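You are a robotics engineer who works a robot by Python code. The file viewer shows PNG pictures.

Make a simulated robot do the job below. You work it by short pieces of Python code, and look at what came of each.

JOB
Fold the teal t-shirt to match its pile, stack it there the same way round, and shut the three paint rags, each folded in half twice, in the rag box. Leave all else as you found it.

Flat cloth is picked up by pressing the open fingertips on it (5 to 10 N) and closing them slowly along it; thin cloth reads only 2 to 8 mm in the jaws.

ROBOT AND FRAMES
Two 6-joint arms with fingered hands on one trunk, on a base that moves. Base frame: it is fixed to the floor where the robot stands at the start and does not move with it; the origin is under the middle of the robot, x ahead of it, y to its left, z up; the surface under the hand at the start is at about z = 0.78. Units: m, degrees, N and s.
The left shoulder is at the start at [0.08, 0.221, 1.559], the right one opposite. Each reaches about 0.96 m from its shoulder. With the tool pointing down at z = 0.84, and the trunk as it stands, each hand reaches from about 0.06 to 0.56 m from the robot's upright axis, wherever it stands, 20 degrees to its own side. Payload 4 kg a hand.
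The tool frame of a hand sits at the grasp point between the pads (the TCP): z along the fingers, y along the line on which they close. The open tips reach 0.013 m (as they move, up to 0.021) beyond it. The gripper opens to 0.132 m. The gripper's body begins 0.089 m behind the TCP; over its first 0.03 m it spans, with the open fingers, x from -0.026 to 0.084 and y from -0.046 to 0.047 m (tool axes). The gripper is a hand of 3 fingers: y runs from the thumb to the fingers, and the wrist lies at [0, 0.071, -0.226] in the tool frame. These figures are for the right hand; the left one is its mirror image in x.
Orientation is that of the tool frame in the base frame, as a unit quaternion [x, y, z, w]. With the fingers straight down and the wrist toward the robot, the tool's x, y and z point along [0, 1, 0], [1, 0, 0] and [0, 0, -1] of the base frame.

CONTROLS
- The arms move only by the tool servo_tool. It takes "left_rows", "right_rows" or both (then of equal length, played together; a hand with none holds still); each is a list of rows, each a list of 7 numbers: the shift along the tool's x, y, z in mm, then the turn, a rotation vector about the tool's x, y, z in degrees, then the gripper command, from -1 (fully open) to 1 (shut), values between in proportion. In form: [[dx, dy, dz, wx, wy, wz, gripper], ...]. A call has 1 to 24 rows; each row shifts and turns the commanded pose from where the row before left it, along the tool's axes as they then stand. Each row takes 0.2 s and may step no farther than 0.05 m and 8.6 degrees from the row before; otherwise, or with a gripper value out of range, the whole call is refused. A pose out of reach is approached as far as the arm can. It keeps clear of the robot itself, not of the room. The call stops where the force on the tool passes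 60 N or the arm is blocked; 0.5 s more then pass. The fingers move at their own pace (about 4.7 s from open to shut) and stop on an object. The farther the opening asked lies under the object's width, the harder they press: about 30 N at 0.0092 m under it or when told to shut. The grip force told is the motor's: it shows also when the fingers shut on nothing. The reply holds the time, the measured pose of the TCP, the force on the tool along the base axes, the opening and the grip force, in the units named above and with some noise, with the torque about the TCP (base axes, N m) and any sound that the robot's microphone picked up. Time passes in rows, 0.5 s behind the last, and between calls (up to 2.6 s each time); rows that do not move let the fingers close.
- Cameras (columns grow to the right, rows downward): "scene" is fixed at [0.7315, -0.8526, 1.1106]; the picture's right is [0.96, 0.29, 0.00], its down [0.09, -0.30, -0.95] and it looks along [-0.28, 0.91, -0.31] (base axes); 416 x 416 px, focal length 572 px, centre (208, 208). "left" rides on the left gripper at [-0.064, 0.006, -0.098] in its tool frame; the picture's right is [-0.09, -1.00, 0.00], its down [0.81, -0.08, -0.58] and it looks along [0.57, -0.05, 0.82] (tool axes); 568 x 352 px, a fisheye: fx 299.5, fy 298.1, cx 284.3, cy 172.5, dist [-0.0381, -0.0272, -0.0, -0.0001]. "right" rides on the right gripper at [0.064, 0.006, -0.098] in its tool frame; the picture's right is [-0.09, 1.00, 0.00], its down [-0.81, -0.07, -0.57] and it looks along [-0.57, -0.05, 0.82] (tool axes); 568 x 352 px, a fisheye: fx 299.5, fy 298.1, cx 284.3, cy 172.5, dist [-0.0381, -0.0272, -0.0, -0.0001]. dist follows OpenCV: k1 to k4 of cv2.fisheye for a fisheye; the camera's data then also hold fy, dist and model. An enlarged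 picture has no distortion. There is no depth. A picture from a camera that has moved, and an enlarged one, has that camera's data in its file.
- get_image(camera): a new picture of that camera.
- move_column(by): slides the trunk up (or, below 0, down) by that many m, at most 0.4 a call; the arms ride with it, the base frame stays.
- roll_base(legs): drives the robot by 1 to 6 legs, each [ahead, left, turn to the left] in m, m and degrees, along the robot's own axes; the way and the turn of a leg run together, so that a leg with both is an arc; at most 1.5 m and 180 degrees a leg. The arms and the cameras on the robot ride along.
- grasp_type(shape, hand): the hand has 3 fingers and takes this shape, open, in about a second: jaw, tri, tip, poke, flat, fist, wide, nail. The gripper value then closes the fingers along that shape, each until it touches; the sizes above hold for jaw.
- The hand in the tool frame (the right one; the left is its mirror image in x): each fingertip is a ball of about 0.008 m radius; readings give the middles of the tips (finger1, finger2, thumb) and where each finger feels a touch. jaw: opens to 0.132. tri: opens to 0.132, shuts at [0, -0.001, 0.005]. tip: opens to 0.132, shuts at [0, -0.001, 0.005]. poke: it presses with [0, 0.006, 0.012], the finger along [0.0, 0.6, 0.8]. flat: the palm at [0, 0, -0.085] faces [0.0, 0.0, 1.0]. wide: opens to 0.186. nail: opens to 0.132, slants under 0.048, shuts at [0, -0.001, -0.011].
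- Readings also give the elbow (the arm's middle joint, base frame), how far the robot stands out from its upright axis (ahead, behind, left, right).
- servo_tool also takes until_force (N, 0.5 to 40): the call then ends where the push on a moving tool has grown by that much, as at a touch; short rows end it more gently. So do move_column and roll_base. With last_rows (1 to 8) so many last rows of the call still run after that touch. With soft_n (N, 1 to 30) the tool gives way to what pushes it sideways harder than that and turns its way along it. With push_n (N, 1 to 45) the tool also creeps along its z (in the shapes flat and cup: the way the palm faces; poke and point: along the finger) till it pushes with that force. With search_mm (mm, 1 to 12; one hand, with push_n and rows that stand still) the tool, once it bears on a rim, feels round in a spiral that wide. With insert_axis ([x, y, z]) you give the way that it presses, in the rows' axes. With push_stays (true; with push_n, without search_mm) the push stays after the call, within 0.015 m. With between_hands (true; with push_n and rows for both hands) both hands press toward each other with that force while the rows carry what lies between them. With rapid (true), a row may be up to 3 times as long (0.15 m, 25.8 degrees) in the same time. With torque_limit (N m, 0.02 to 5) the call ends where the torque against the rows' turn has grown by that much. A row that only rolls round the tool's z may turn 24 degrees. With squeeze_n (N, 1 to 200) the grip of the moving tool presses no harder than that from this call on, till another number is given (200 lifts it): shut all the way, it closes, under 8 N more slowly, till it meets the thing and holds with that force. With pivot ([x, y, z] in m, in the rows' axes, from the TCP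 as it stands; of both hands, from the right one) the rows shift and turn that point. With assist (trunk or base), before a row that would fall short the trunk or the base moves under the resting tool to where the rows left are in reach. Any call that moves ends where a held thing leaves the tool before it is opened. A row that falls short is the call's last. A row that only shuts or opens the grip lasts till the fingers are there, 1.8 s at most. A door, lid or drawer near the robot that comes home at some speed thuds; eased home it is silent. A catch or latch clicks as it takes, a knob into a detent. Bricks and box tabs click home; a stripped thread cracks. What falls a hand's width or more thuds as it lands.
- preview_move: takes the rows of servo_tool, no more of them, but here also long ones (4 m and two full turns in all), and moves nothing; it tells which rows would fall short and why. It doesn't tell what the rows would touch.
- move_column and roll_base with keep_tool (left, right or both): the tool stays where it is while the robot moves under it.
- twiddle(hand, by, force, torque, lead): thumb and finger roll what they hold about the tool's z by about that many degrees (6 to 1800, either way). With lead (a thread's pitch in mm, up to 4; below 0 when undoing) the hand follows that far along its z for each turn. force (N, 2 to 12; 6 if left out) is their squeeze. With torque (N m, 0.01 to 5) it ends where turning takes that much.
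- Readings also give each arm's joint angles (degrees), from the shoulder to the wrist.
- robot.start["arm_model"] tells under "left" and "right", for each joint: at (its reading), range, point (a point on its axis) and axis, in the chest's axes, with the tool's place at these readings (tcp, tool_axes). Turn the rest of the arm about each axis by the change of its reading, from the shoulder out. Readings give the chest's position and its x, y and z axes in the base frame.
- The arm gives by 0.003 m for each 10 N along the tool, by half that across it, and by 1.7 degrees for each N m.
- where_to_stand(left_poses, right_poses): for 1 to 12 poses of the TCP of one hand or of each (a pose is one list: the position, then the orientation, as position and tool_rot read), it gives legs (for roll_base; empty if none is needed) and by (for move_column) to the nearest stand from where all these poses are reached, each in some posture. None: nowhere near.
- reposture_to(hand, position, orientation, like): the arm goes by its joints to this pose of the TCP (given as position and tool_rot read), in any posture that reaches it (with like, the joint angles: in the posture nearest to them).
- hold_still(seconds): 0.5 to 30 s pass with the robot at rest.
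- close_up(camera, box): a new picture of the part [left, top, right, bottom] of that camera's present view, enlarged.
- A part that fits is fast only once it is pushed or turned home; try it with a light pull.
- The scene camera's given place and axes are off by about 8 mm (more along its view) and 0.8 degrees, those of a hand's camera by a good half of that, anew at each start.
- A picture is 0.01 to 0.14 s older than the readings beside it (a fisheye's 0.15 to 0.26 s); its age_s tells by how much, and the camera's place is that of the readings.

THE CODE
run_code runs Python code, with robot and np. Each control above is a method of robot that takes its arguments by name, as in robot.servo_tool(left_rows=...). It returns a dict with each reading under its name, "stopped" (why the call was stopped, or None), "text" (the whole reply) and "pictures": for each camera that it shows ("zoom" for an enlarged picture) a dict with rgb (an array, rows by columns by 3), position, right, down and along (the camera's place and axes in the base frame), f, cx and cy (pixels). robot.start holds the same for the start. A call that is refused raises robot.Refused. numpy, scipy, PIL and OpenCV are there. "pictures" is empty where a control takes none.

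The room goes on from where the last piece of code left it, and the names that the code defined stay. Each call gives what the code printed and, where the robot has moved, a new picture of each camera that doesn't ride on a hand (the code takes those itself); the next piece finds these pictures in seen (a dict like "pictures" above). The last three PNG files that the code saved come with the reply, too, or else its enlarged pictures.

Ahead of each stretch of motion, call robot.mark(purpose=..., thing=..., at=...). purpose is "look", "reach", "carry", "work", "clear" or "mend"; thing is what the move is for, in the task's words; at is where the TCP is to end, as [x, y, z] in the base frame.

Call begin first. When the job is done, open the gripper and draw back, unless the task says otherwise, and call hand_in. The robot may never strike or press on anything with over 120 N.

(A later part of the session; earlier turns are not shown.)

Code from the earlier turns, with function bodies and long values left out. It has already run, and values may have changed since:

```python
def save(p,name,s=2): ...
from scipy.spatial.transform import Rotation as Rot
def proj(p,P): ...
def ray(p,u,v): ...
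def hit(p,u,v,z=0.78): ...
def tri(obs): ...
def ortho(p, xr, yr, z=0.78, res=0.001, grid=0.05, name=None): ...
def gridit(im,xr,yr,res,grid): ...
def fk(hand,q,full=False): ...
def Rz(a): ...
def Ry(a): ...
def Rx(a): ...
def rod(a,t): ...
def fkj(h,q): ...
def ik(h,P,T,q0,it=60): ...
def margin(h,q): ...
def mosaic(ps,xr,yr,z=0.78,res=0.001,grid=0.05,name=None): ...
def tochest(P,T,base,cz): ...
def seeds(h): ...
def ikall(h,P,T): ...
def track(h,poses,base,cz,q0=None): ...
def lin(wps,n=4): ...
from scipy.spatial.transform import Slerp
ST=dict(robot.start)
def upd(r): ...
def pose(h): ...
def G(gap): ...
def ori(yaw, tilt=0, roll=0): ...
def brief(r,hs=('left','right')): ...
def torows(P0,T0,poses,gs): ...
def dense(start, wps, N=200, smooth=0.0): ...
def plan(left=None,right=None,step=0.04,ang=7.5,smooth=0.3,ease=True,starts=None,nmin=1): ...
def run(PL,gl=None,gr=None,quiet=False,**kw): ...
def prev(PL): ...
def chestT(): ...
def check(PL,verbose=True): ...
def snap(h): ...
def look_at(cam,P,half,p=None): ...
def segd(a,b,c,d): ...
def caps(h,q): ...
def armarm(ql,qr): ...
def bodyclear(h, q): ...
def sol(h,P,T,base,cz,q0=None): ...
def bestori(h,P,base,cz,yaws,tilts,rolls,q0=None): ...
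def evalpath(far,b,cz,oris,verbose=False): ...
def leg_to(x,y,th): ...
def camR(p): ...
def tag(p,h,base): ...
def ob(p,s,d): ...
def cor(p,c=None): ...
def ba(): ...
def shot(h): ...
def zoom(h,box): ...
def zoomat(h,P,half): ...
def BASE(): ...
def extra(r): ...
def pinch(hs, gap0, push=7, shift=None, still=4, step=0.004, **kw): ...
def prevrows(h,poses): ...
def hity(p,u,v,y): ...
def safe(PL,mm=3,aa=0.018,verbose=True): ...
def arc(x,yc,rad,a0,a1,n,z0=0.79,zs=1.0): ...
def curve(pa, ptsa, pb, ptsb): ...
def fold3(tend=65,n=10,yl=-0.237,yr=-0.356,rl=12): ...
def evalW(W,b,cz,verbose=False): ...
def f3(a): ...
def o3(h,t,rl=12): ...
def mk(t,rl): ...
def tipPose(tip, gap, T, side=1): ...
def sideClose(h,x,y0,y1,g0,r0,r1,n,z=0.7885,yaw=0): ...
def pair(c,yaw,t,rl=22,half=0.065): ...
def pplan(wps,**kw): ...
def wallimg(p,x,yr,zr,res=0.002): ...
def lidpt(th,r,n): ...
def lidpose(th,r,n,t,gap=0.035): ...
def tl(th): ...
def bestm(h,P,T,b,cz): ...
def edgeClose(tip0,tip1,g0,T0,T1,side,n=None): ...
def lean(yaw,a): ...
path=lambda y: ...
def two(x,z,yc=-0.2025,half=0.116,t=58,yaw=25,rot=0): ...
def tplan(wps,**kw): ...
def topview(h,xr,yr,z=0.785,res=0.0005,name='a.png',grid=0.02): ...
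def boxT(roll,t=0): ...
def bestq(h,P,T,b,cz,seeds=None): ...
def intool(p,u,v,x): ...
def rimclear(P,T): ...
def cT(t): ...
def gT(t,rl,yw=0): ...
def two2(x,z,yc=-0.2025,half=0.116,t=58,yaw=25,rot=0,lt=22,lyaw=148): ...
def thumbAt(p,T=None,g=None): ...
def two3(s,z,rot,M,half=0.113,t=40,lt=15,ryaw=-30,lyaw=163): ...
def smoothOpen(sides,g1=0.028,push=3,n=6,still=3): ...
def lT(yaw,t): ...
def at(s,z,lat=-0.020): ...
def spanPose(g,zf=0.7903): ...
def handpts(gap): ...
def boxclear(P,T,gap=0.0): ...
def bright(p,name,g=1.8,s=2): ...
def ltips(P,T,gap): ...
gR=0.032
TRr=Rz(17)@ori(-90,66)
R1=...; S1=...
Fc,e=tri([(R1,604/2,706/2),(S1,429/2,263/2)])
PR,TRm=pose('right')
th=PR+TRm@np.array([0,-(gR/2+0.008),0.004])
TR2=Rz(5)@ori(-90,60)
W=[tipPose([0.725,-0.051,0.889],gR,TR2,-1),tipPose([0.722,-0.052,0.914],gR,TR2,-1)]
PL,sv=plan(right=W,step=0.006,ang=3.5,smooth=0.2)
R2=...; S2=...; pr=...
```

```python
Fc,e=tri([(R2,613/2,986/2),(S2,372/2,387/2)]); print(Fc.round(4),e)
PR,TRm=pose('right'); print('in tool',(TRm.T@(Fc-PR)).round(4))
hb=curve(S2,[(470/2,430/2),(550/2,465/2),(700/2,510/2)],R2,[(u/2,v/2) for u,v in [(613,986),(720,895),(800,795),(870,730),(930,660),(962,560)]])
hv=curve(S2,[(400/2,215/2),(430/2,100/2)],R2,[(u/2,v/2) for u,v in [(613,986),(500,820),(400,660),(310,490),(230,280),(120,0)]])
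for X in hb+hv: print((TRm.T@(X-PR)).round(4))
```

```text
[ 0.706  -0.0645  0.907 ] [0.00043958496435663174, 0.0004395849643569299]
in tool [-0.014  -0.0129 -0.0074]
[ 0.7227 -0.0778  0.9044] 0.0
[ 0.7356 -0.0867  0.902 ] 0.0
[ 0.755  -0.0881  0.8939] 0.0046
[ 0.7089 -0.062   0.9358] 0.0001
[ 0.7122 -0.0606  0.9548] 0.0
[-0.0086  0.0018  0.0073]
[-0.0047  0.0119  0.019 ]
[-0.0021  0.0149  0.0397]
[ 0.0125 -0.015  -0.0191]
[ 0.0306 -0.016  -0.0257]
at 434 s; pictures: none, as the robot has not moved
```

```python
th=PR+TRm@np.array([0,-(gR/2+0.008),0.004])
t1=th+TRm@np.array([0.001,0.004,-0.005])
ps,gs=edgeClose(th,t1,gR,TRm,TRm,-1,n=8)
PL={'right':ps[1:]+[ps[-1]]*3}
robot.mark(purpose='reach',thing='orange paint rag',at=[float(v) for v in ps[-1][0]])
r=run(PL,gr=gs[1:]+[1.0]*3); print(ST['right_fingertips'])
pr=shot('right'); save(pr,'r0.png')
R2=zoom('right',[200,90,340,220]); save(R2,'z1.png')
```

```text
t=436.4 stopped=None
  right p=[0.7158, -0.0651, 0.9188] F=[1.9, -3.3, 0.7] gap=0.0084 gf=30.6 q=[-48.9, 0.0, 0.0, 89.0, 0.3, -21.5, 109.8]
[[0.012, 0.0074, 0.003], [-0.0116, 0.006, 0.002], [0.0, -0.0041, -0.0011]]
at 437 s; pictures: scene, r0.png, z1.png
```

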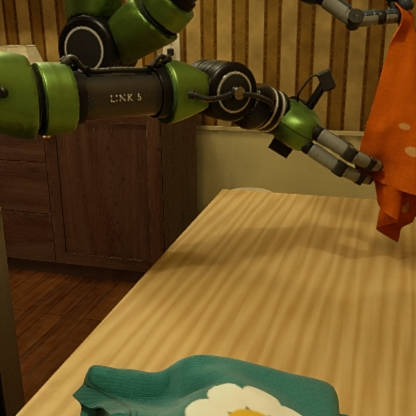

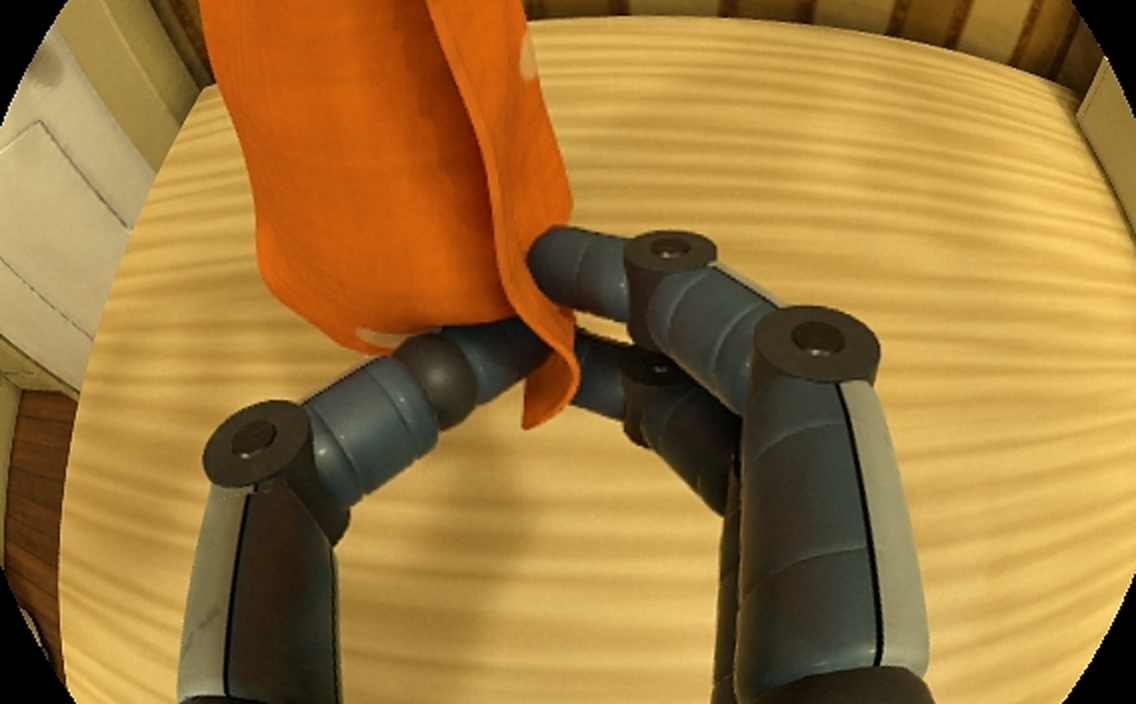

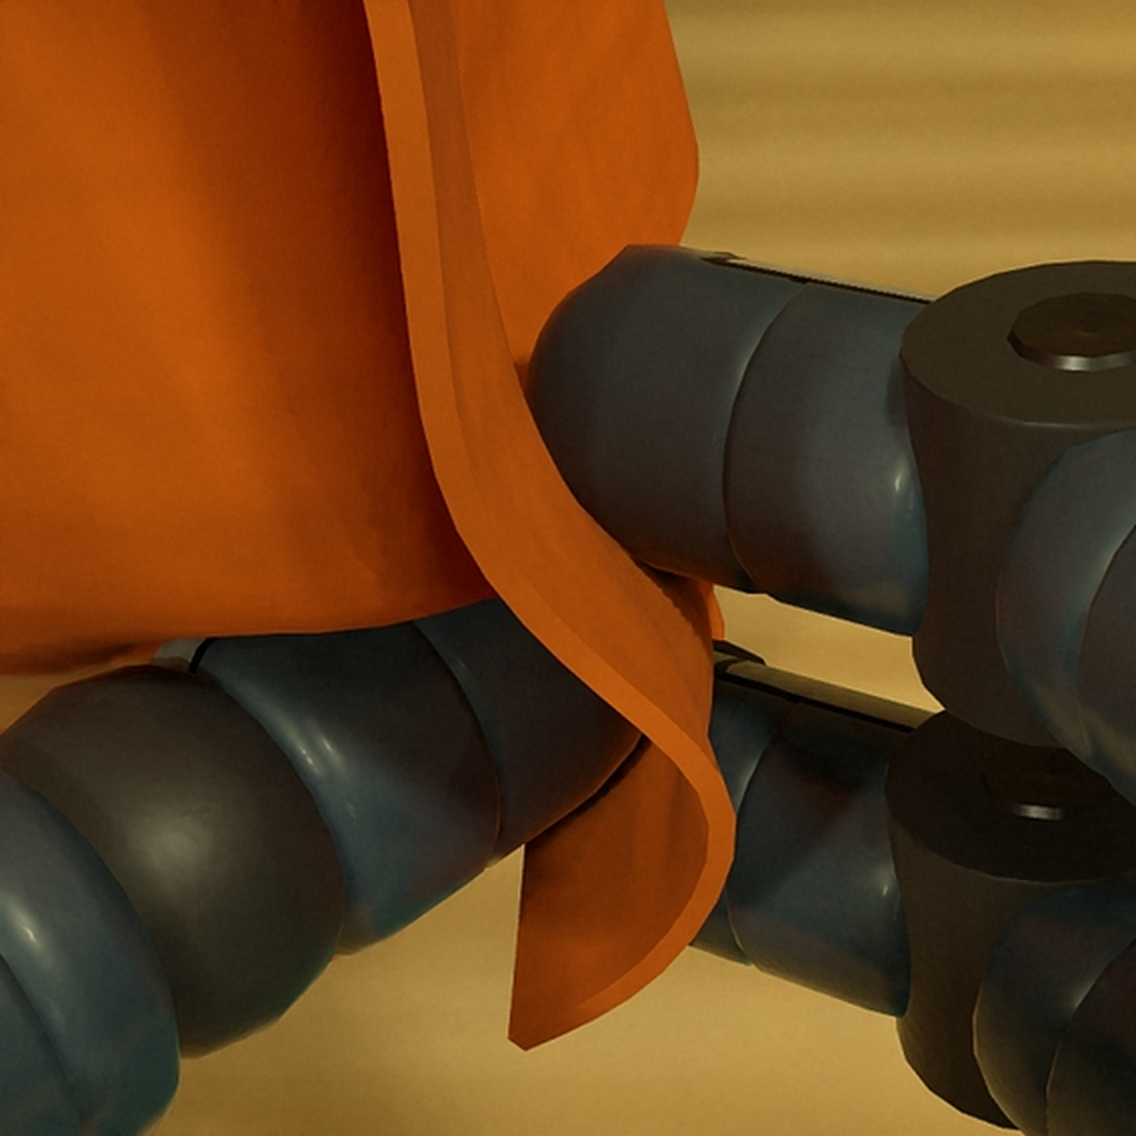

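```python
PLf,TLf=pose('left'); PRf,TRf=pose('right'); print(np.linalg.norm(PLf-PRf))
HALF=0.102
def arc(u,Lend,Rend,rad=0.195):
    L=PLf*(1-u)+Lend[0]*u; a=np.radians(4+86*u); R=L+np.array([-0.018*(1-u),-rad*np.sin(a),-rad*np.cos(a)])
    sl=lambda A,B: Slerp([0,1],Rot.from_matrix([A,B]))(u).as_matrix()
    return (L,sl(TLf,Lend[1])),(R,sl(TRf,Rend[1]))
for yw in (25,33):
    Lend,Rend=two(0.72,1.05,half=HALF,yaw=yw,t=60)
    wps=[arc(u,Lend,Rend) for u in (0.2,0.4,0.6,0.8)]+[(Lend,Rend)]
    PL=tplan(wps,step=0.025,ang=6,smooth=0.3); print(yw,safe(PL))
```

```text
0.2036683824259426
left rows 13 min margin 10 bad [] end q [-15.  -9.   0. 130.  10. -95.  35.]
right rows 13 min margin 18 bad [] end q [-20.  -8.   0. 129.   8. -95.  39.]
arm-arm min 0.073 at 1
25 True
left rows 13 min margin 10 bad [] end q [-13. -10.   0. 130.  14. -92.  39.]
right rows 13 min margin 18 bad [] end q [-18.  -9.   0. 129.  12. -91.  44.]
arm-arm min 0.073 at 1
33 True
at 437 s; pictures: scene
```

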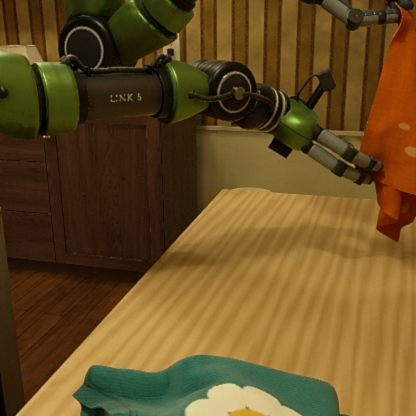

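```python
Lend,Rend=two(0.72,1.05,half=HALF,yaw=30,t=60)
wps=[arc(u,Lend,Rend) for u in (0.2,0.4,0.6,0.8)]+[(Lend,Rend)]
PL=tplan(wps,step=0.02,ang=5,smooth=0.3)
if safe(PL):
    robot.mark(purpose='work',thing='orange paint rag',at=[float(v) for v in Rend[0]])
    run(PL,gl=1.0,gr=1.0)
    upd(robot.hold_still(seconds=1.0))
    save(shot('left'),'l0.png'); save(shot('right'),'r0.png')
    S2=zoom('scene',[196,0,416,300]); save(S2,'z2.png')
```

```text
left rows 16 min margin 10 bad [] end q [-14.  -9.   0. 130.  13. -93.  38.]
right rows 16 min margin 18 bad [] end q [-19.  -8.   0. 129.  10. -92.  42.]
arm-arm min 0.073 at 1
t=440.5 stopped=None
  left p=[0.72, -0.1012, 1.0501] F=[1.4, -1.0, 0.9] gap=0.0 gf=30.1 q=[-14.0, -10.1, 0.0, 130.6, 12.6, -92.8, 37.5]
  right p=[0.7201, -0.3053, 1.0504] F=[1.8, -2.2, 0.1] gap=0.0081 gf=29.7 q=[-19.4, -8.6, 0.0, 129.4, 10.2, -92.2, 42.3]
at 442 s; pictures: scene, l0.png, r0.png, z2.png
```

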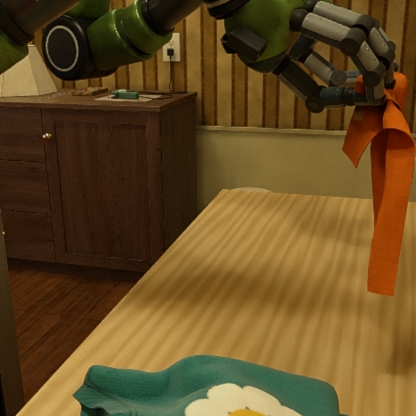

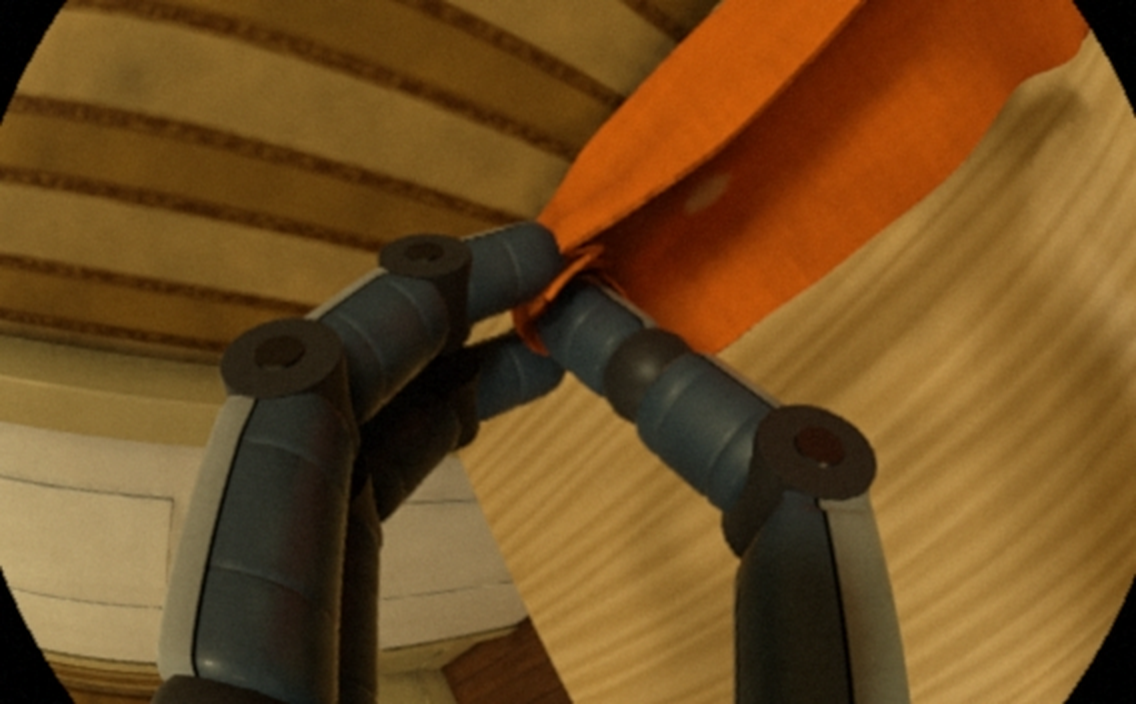

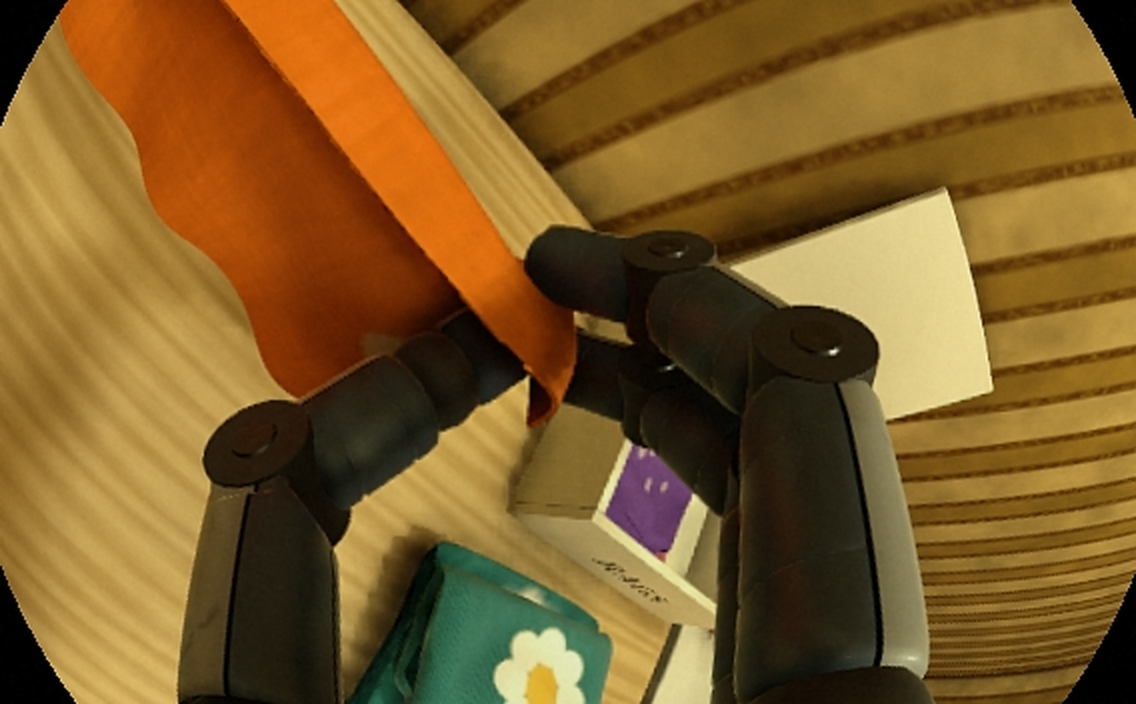

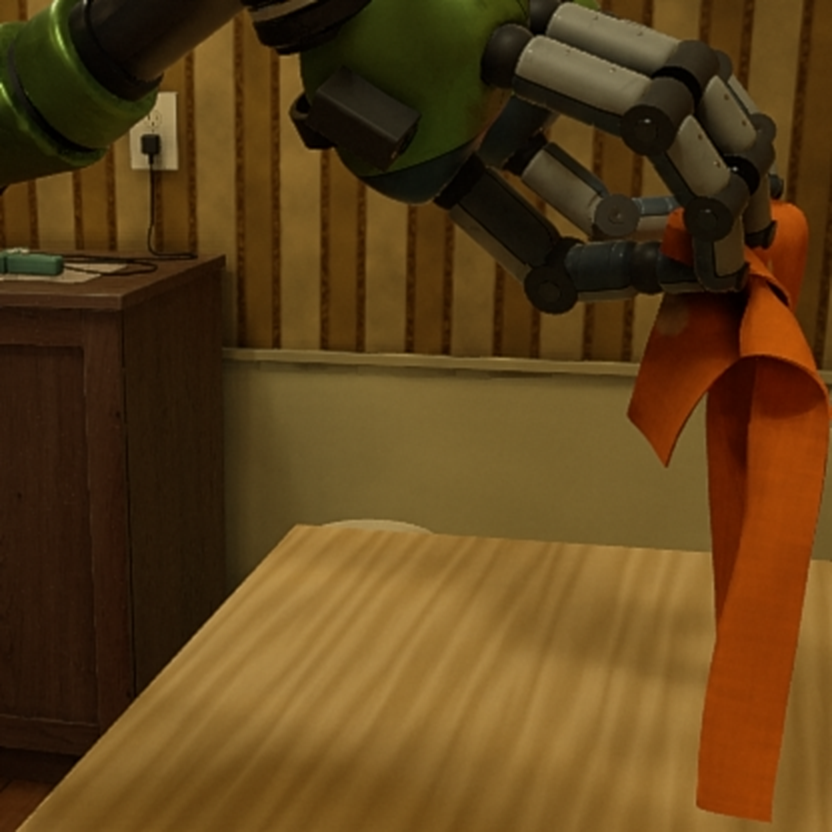

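```python
Lh=(np.array([0.73,-0.075,1.12]),ori(35,62))
def arc2(ang,u,rad=0.196):
    L=Lend[0]*(1-u)+Lh[0]*u; a=np.radians(ang); R=L+np.array([-0.018*u,-rad*np.sin(a),-rad*np.cos(a)])
    sl=lambda A,B: Slerp([0,1],Rot.from_matrix([A,B]))(u).as_matrix()
    return (L,sl(Lend[1],Lh[1])),(R,sl(Rend[1],Rz(8)@ori(-84,60)))
wps=[arc2(90-72*u,u) for u in (0.25,0.5,0.75,1.0)]
PL=tplan(wps,step=0.02,ang=5.5,smooth=0.3)
if safe(PL):
    robot.mark(purpose='mend',thing='orange paint rag',at=[float(v) for v in wps[-1][1][0]])
    run(PL,gl=1.0,gr=1.0)
    upd(robot.hold_still(seconds=1.0))
    pr=shot('right'); save(pr,'r0.png')
    S2=zoom('scene',[296,100,416,260]); save(S2,'z2.png')
```

```text
left rows 12 min margin 10 bad [] end q [  -8.   -4.    0.  137.   18. -102.   39.]
right rows 12 min margin 19 bad [] end q [-39.  -8.   0. 101.  26. -32.  77.]
arm-arm min 0.080 at 10
t=444.4 stopped=None
  left p=[0.7296, -0.0746, 1.12] F=[1.8, -0.5, -0.6] gap=0.0 gf=30.2 q=[-7.4, -4.9, 0.0, 137.6, 18.7, -102.3, 39.1]
  right p=[0.7114, -0.1357, 0.9336] F=[1.6, -3.6, 1.0] gap=0.0072 gf=30.0 q=[-39.2, -8.2, 0.0, 101.2, 24.0, -32.4, 79.2]
at 446 s; pictures: scene, r0.png, z2.png
```

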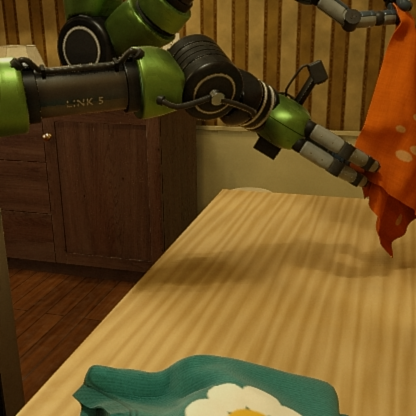

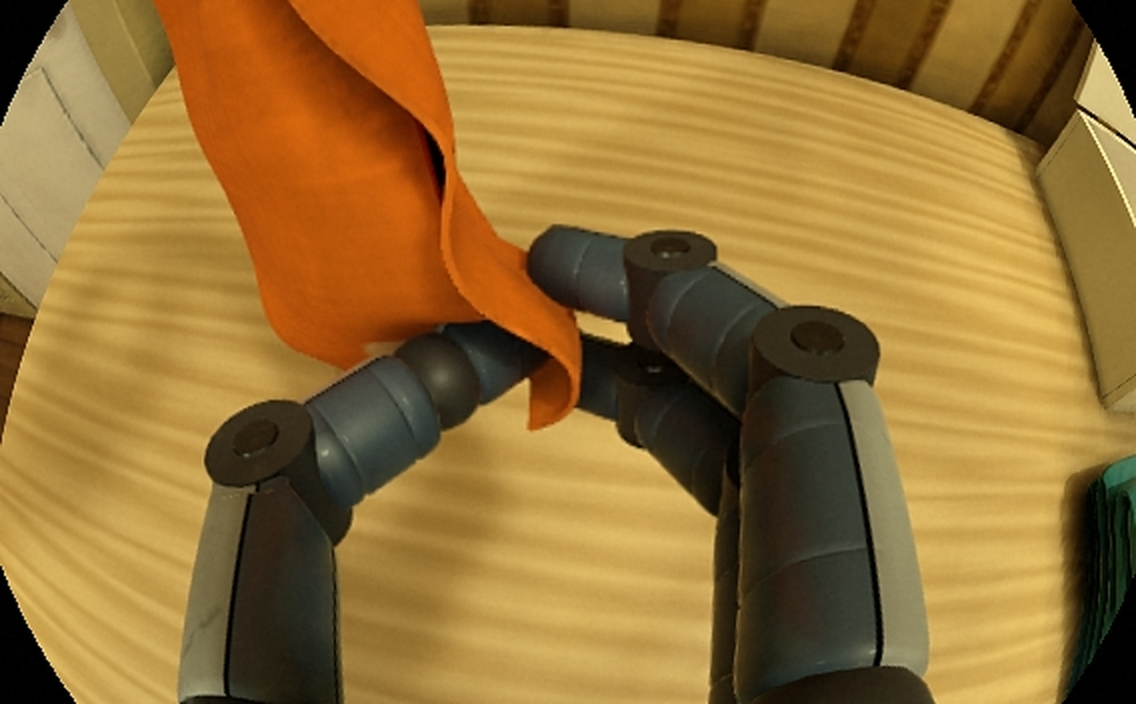

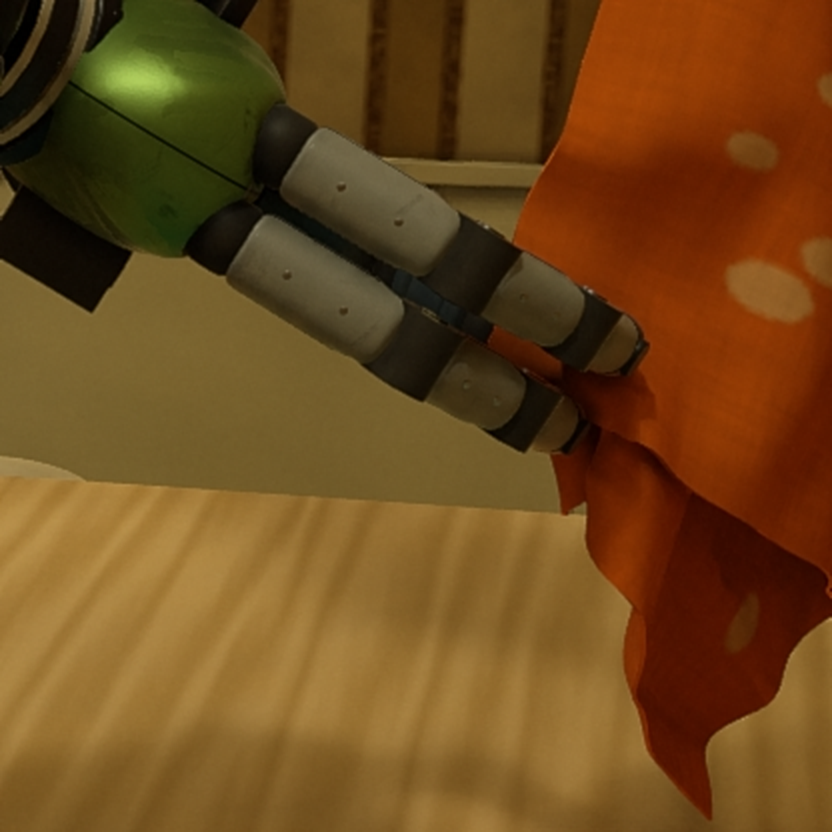

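```python
PR,TRm=pose('right'); th=PR+TRm@np.array([0,-0.008,0.003])
gsq=[0.008,0.012,0.016,0.02,0.024,0.024,0.024]
ps=[tipPose(th+np.array([0,-0.002,-0.006])*min(1,k/4),g,TRm,-1) for k,g in enumerate(gsq)]
robot.mark(purpose='mend',thing='orange paint rag',at=[float(v) for v in ps[-1][0]])
run({'right':ps},gr=[G(g) for g in gsq]); print(ST['right_fingertips'])
upd(robot.hold_still(seconds=0.8))
pr=shot('right'); save(pr,'r0.png')
R2=zoom('right',[150,70,330,220]); save(R2,'z1.png')
S2=zoom('scene',[296,100,416,260]); save(S2,'z2.png')
```

```text
t=447.2 stopped=None
  right p=[0.7134, -0.1489, 0.9288] F=[1.5, -3.0, 1.2] gap=0.0238 gf=0.2 q=[-37.1, -9.1, 0.0, 101.3, 27.9, -32.6, 74.7]
[[0.0113, 0.02, 0.0047], [-0.0118, 0.0195, 0.0052], [-0.0005, -0.0204, 0.0038]]
at 450 s; pictures: scene, r0.png, z1.png, z2.png
```

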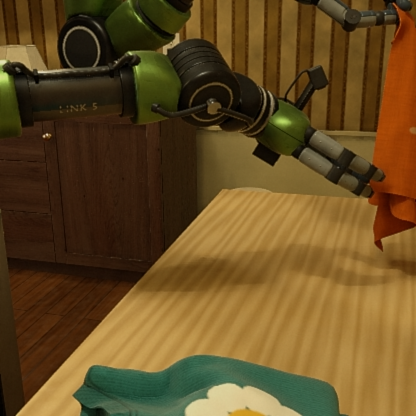

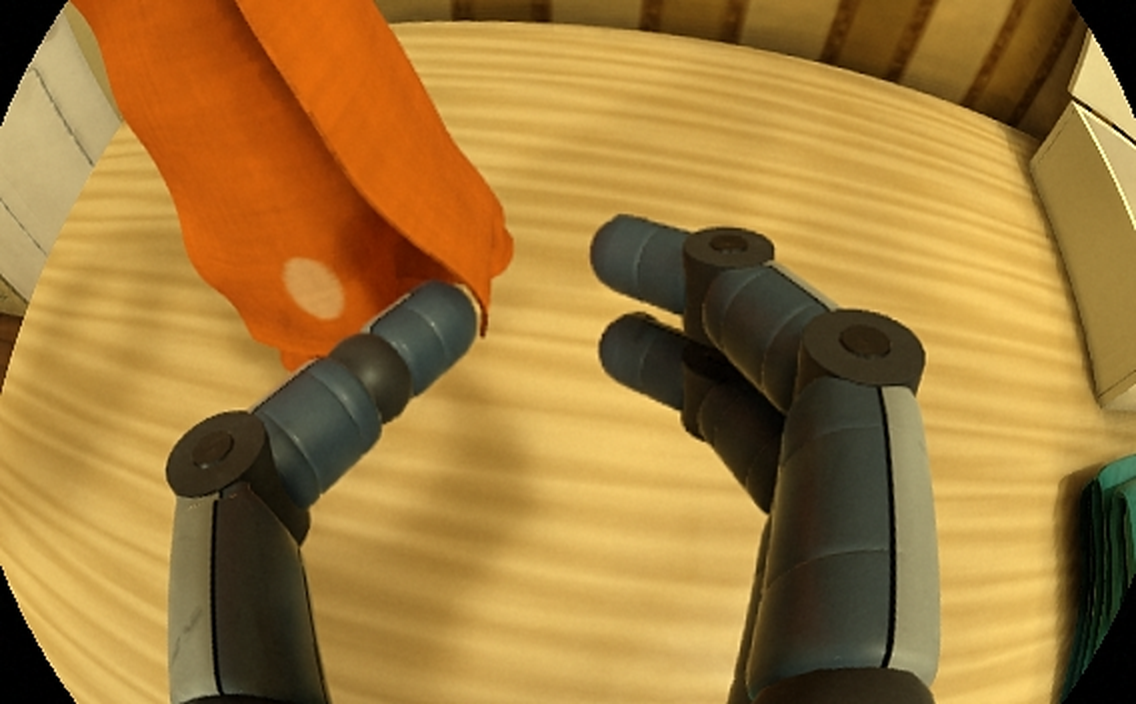

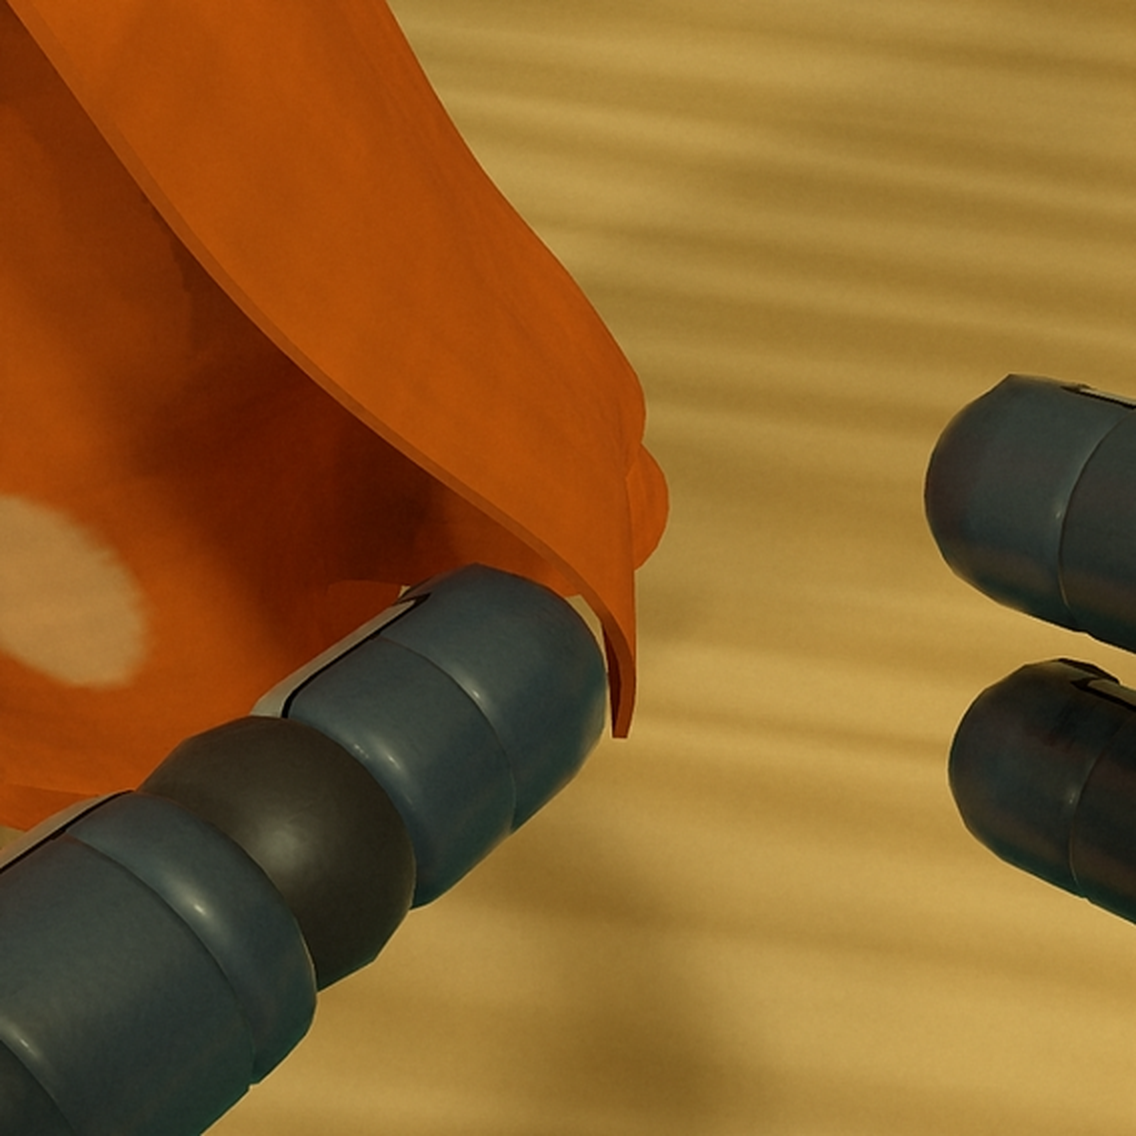

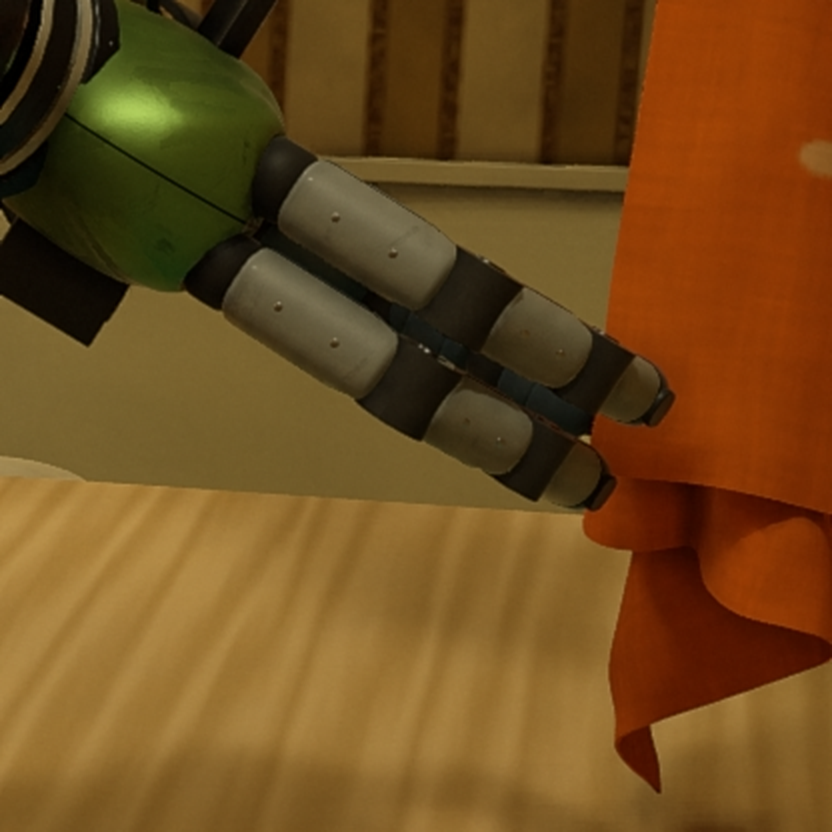

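```python
pl=shot('left'); L1=zoom('left',[330,110,560,280]); save(L1,'z1.png')
PR,TRm=pose('right'); print('thumb',(PR+TRm@np.array([0,-0.02,0.004])).round(4))
hv=curve(S2,[(592/2,430/2),(607/2,320/2),(625/2,200/2)],R2,[(u/2,v/2) for u,v in [(622,737),(625,670),(590,600),(520,530),(400,440),(290,350),(180,225),(10,0)]])
hb=curve(S2,[(620/2,478/2),(700/2,485/2),(800/2,505/2)],R2,[(u/2,v/2) for u,v in [(622,737),(635,660),(633,560),(628,480),(645,420)]])
for X in hb+hv: print((TRm.T@(X-PR)).round(4))
```

```text
thumb [ 0.713  -0.129   0.9249]
[ 0.7205 -0.1361  0.9186] 0.0001
[ 0.722  -0.1244  0.9431] 0.0001
[ 0.7238 -0.1123  0.9703] 0.0002
[ 0.7278 -0.1342  0.9065] 0.0001
[ 0.7464 -0.1297  0.9049] 0.0001
[ 0.7656 -0.1265  0.8974] 0.0053
[-0.0096 -0.0139  0.0253]
[-0.0014 -0.0149  0.0425]
[ 0.0019 -0.0151  0.0632]
[-0.0031 -0.0122  0.0128]
[ 0.0207 -0.0211  0.003 ]
[ 0.0471 -0.0301 -0.0076]
at 451 s; pictures: z1.png
```

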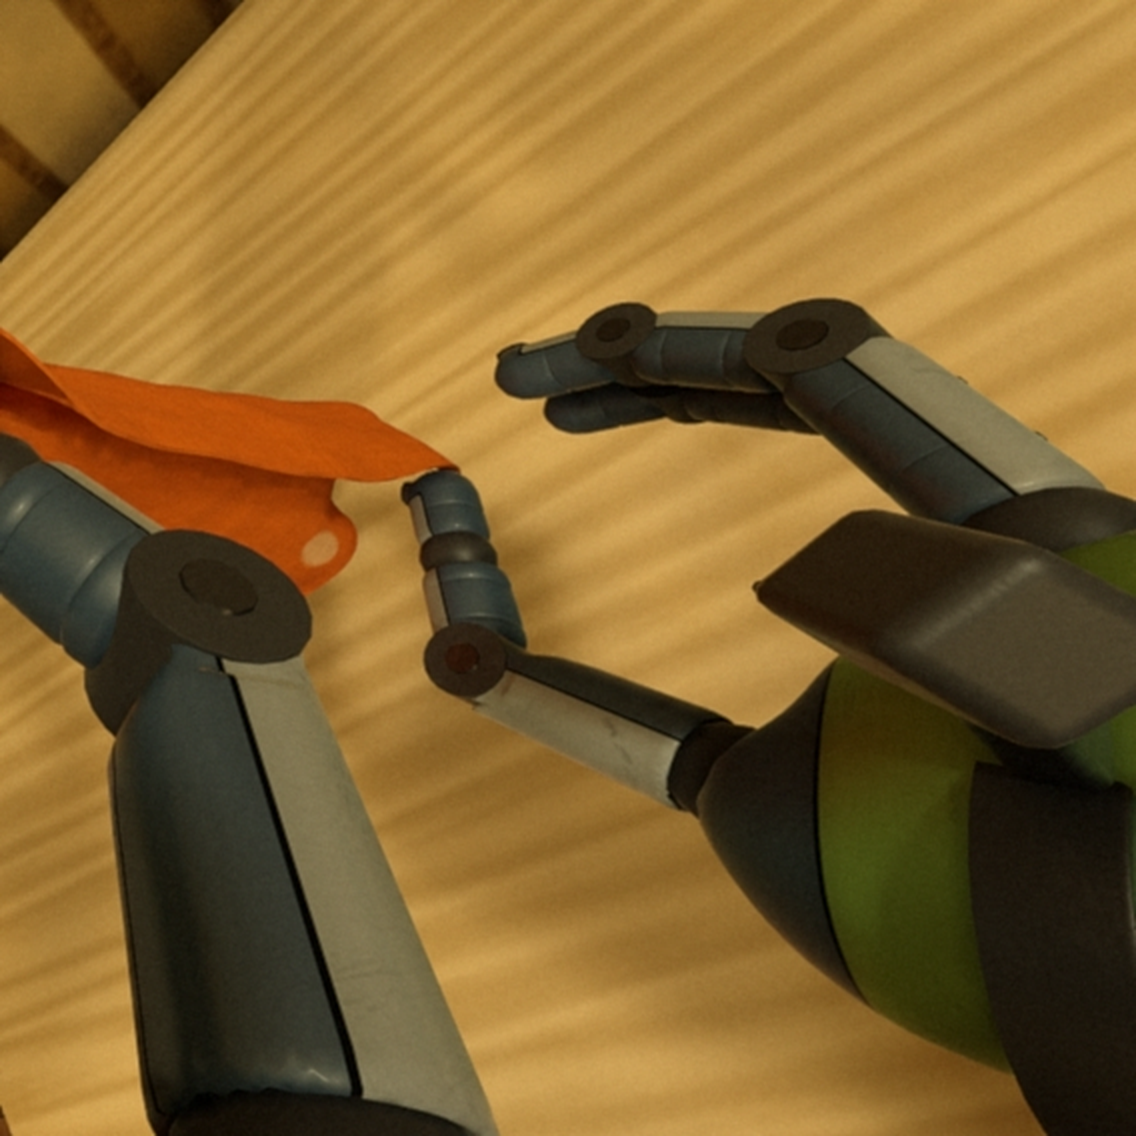

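```python
th=PR+TRm@np.array([0,-0.02,0.004])
W=[tipPose(th+[0.020,0.006,-0.008],0.024,TRm,-1)]
PL,sv=plan(right=W,step=0.008,ang=5,ease=False)
robot.mark(purpose='mend',thing='orange paint rag',at=[float(v) for v in W[-1][0]])
run(PL,gr=G(0.024))
pr=shot('right'); save(pr,'r0.png')
L1=zoom('left',[330,110,500,240]); save(L1,'z1.png')
S2=zoom('scene',[326,130,416,230]); save(S2,'z2.png')
```

```text
t=451.8 stopped=None
  right p=[0.7335, -0.1439, 0.9214] F=[0.9, -3.3, 1.2] gap=0.0238 gf=0.0 q=[-35.8, -6.2, 0.0, 97.1, 30.5, -32.2, 71.6]
at 452 s; pictures: scene, r0.png, z1.png, z2.png
```

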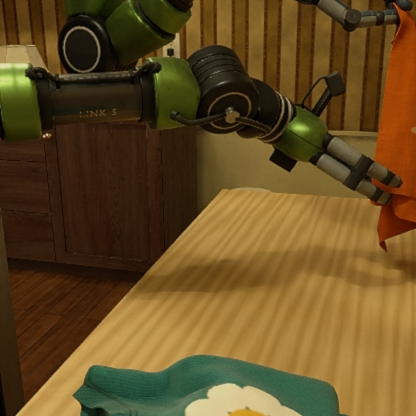

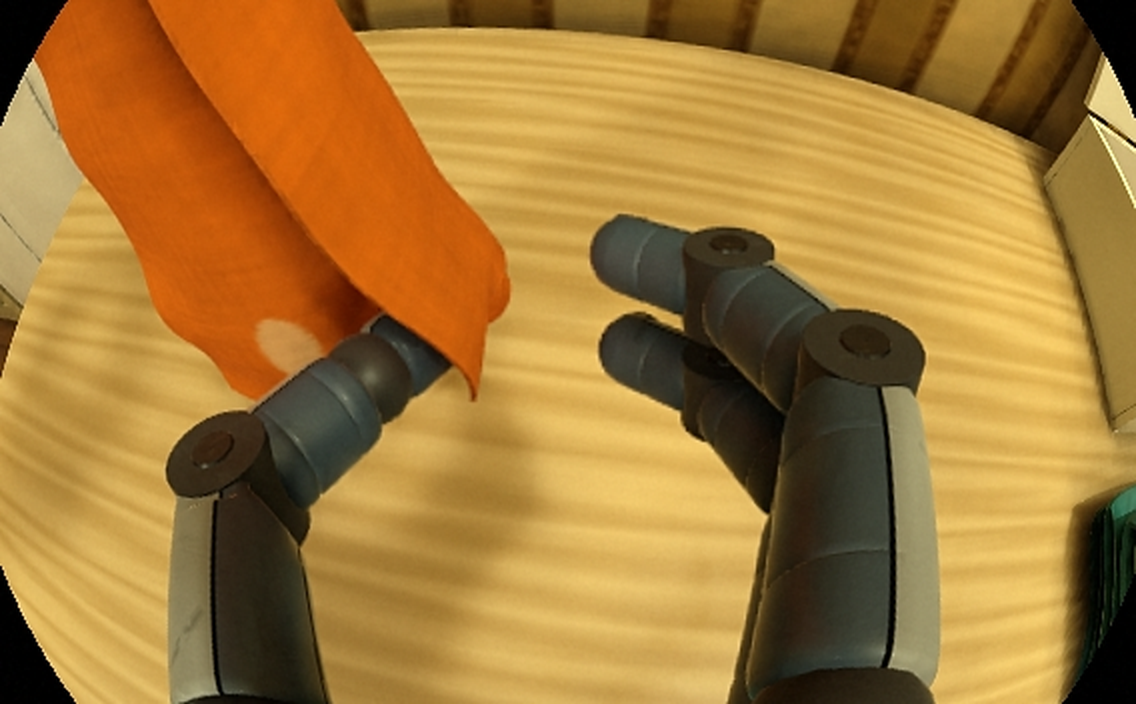

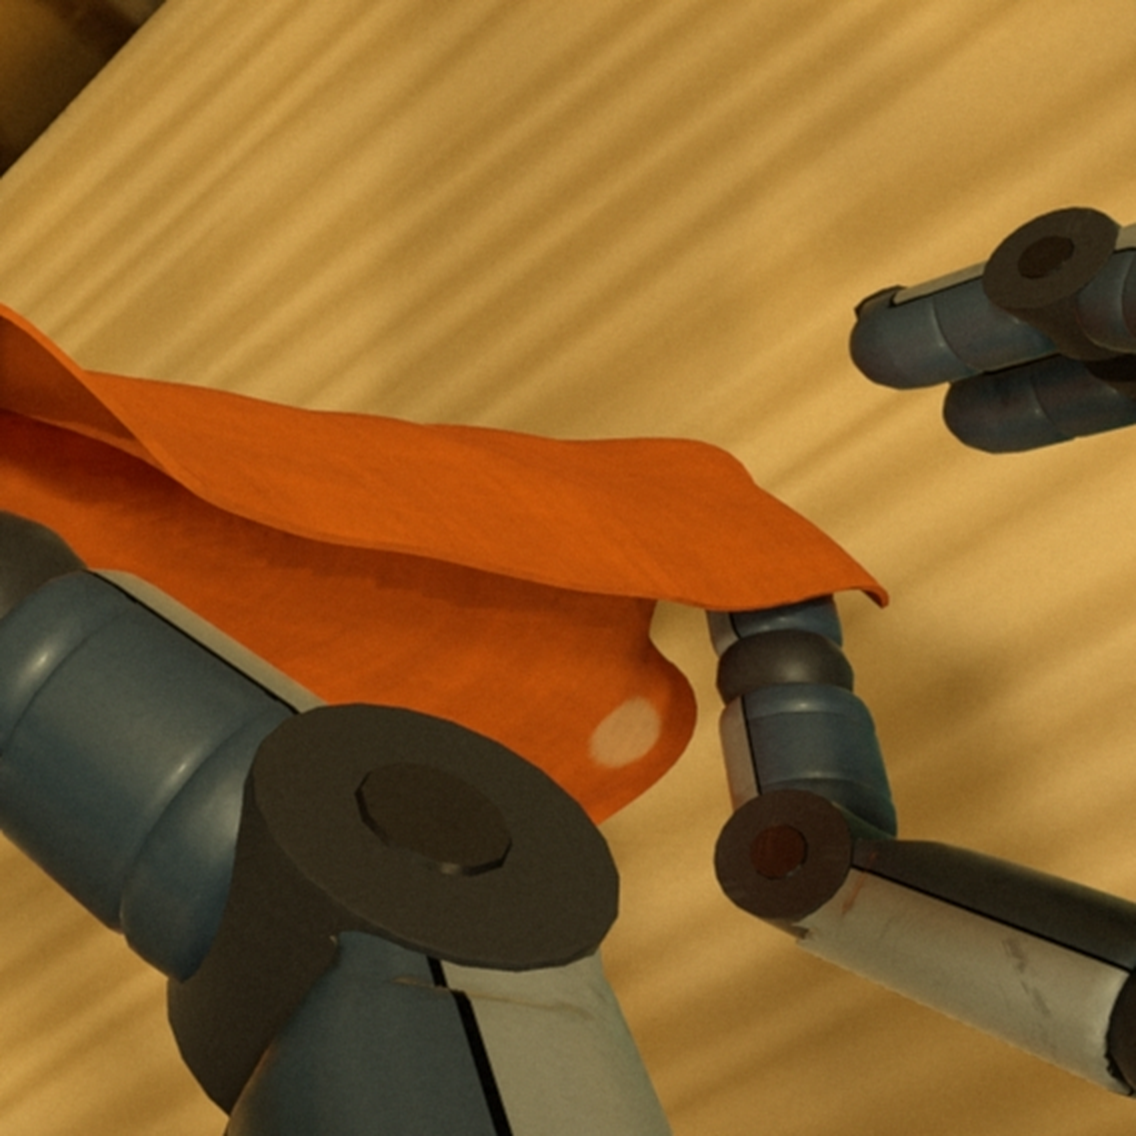

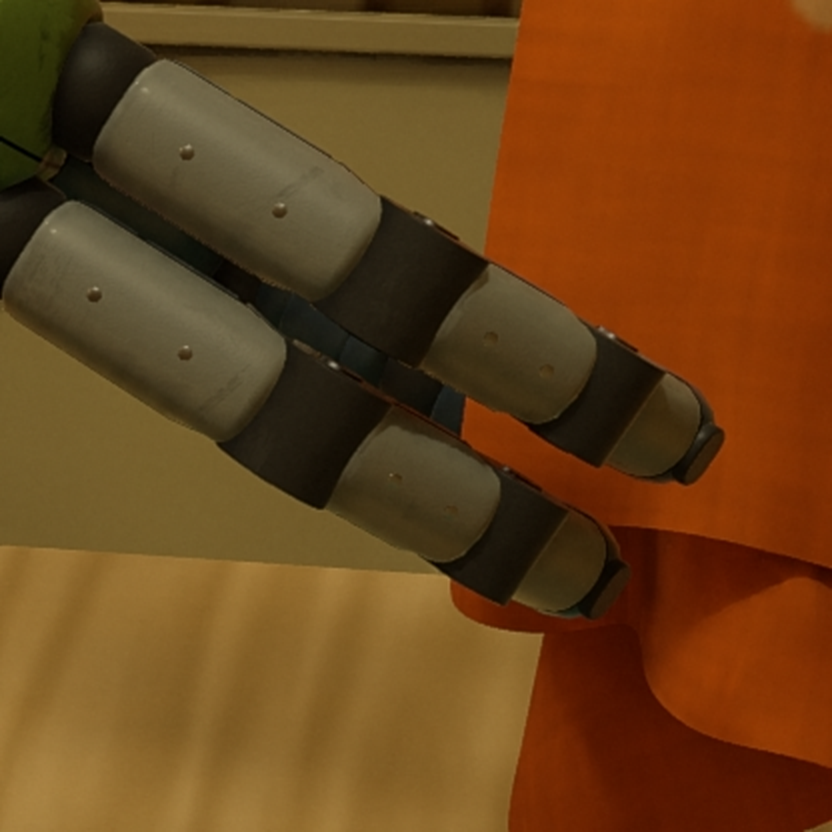

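```python
PR,TRm=pose('right'); th=PR+TRm@np.array([0,-0.02,0.004])
ps,gs=edgeClose(th,th+[-0.004,-0.006,0.002],0.024,TRm,TRm,-1,n=6)
PL={'right':ps[1:]+[ps[-1]]*3}
robot.mark(purpose='mend',thing='orange paint rag',at=[float(v) for v in ps[-1][0]])
r=run(PL,gr=gs[1:]+[1.0]*3); print(ST['right_fingertips'], np.linalg.norm(pose('left')[0]-pose('right')[0]))
pr=shot('right'); save(pr,'r0.png')
L1=zoom('left',[330,110,500,240]); save(L1,'z1.png')
R2=zoom('right',[200,90,340,220]); save(R2,'z2.png')
```

```text
t=454.5 stopped=None
  right p=[0.7268, -0.1384, 0.9224] F=[1.2, -3.2, 1.2] gap=0.0 gf=30.0 q=[-37.1, -6.5, 0.0, 97.6, 28.5, -31.7, 74.0]
[[0.0122, 0.0047, 0.0053], [-0.012, 0.0039, 0.0049], [0.0001, -0.0041, 0.0038]] 0.20773509573492882
at 455 s; pictures: scene, r0.png, z1.png, z2.png
```

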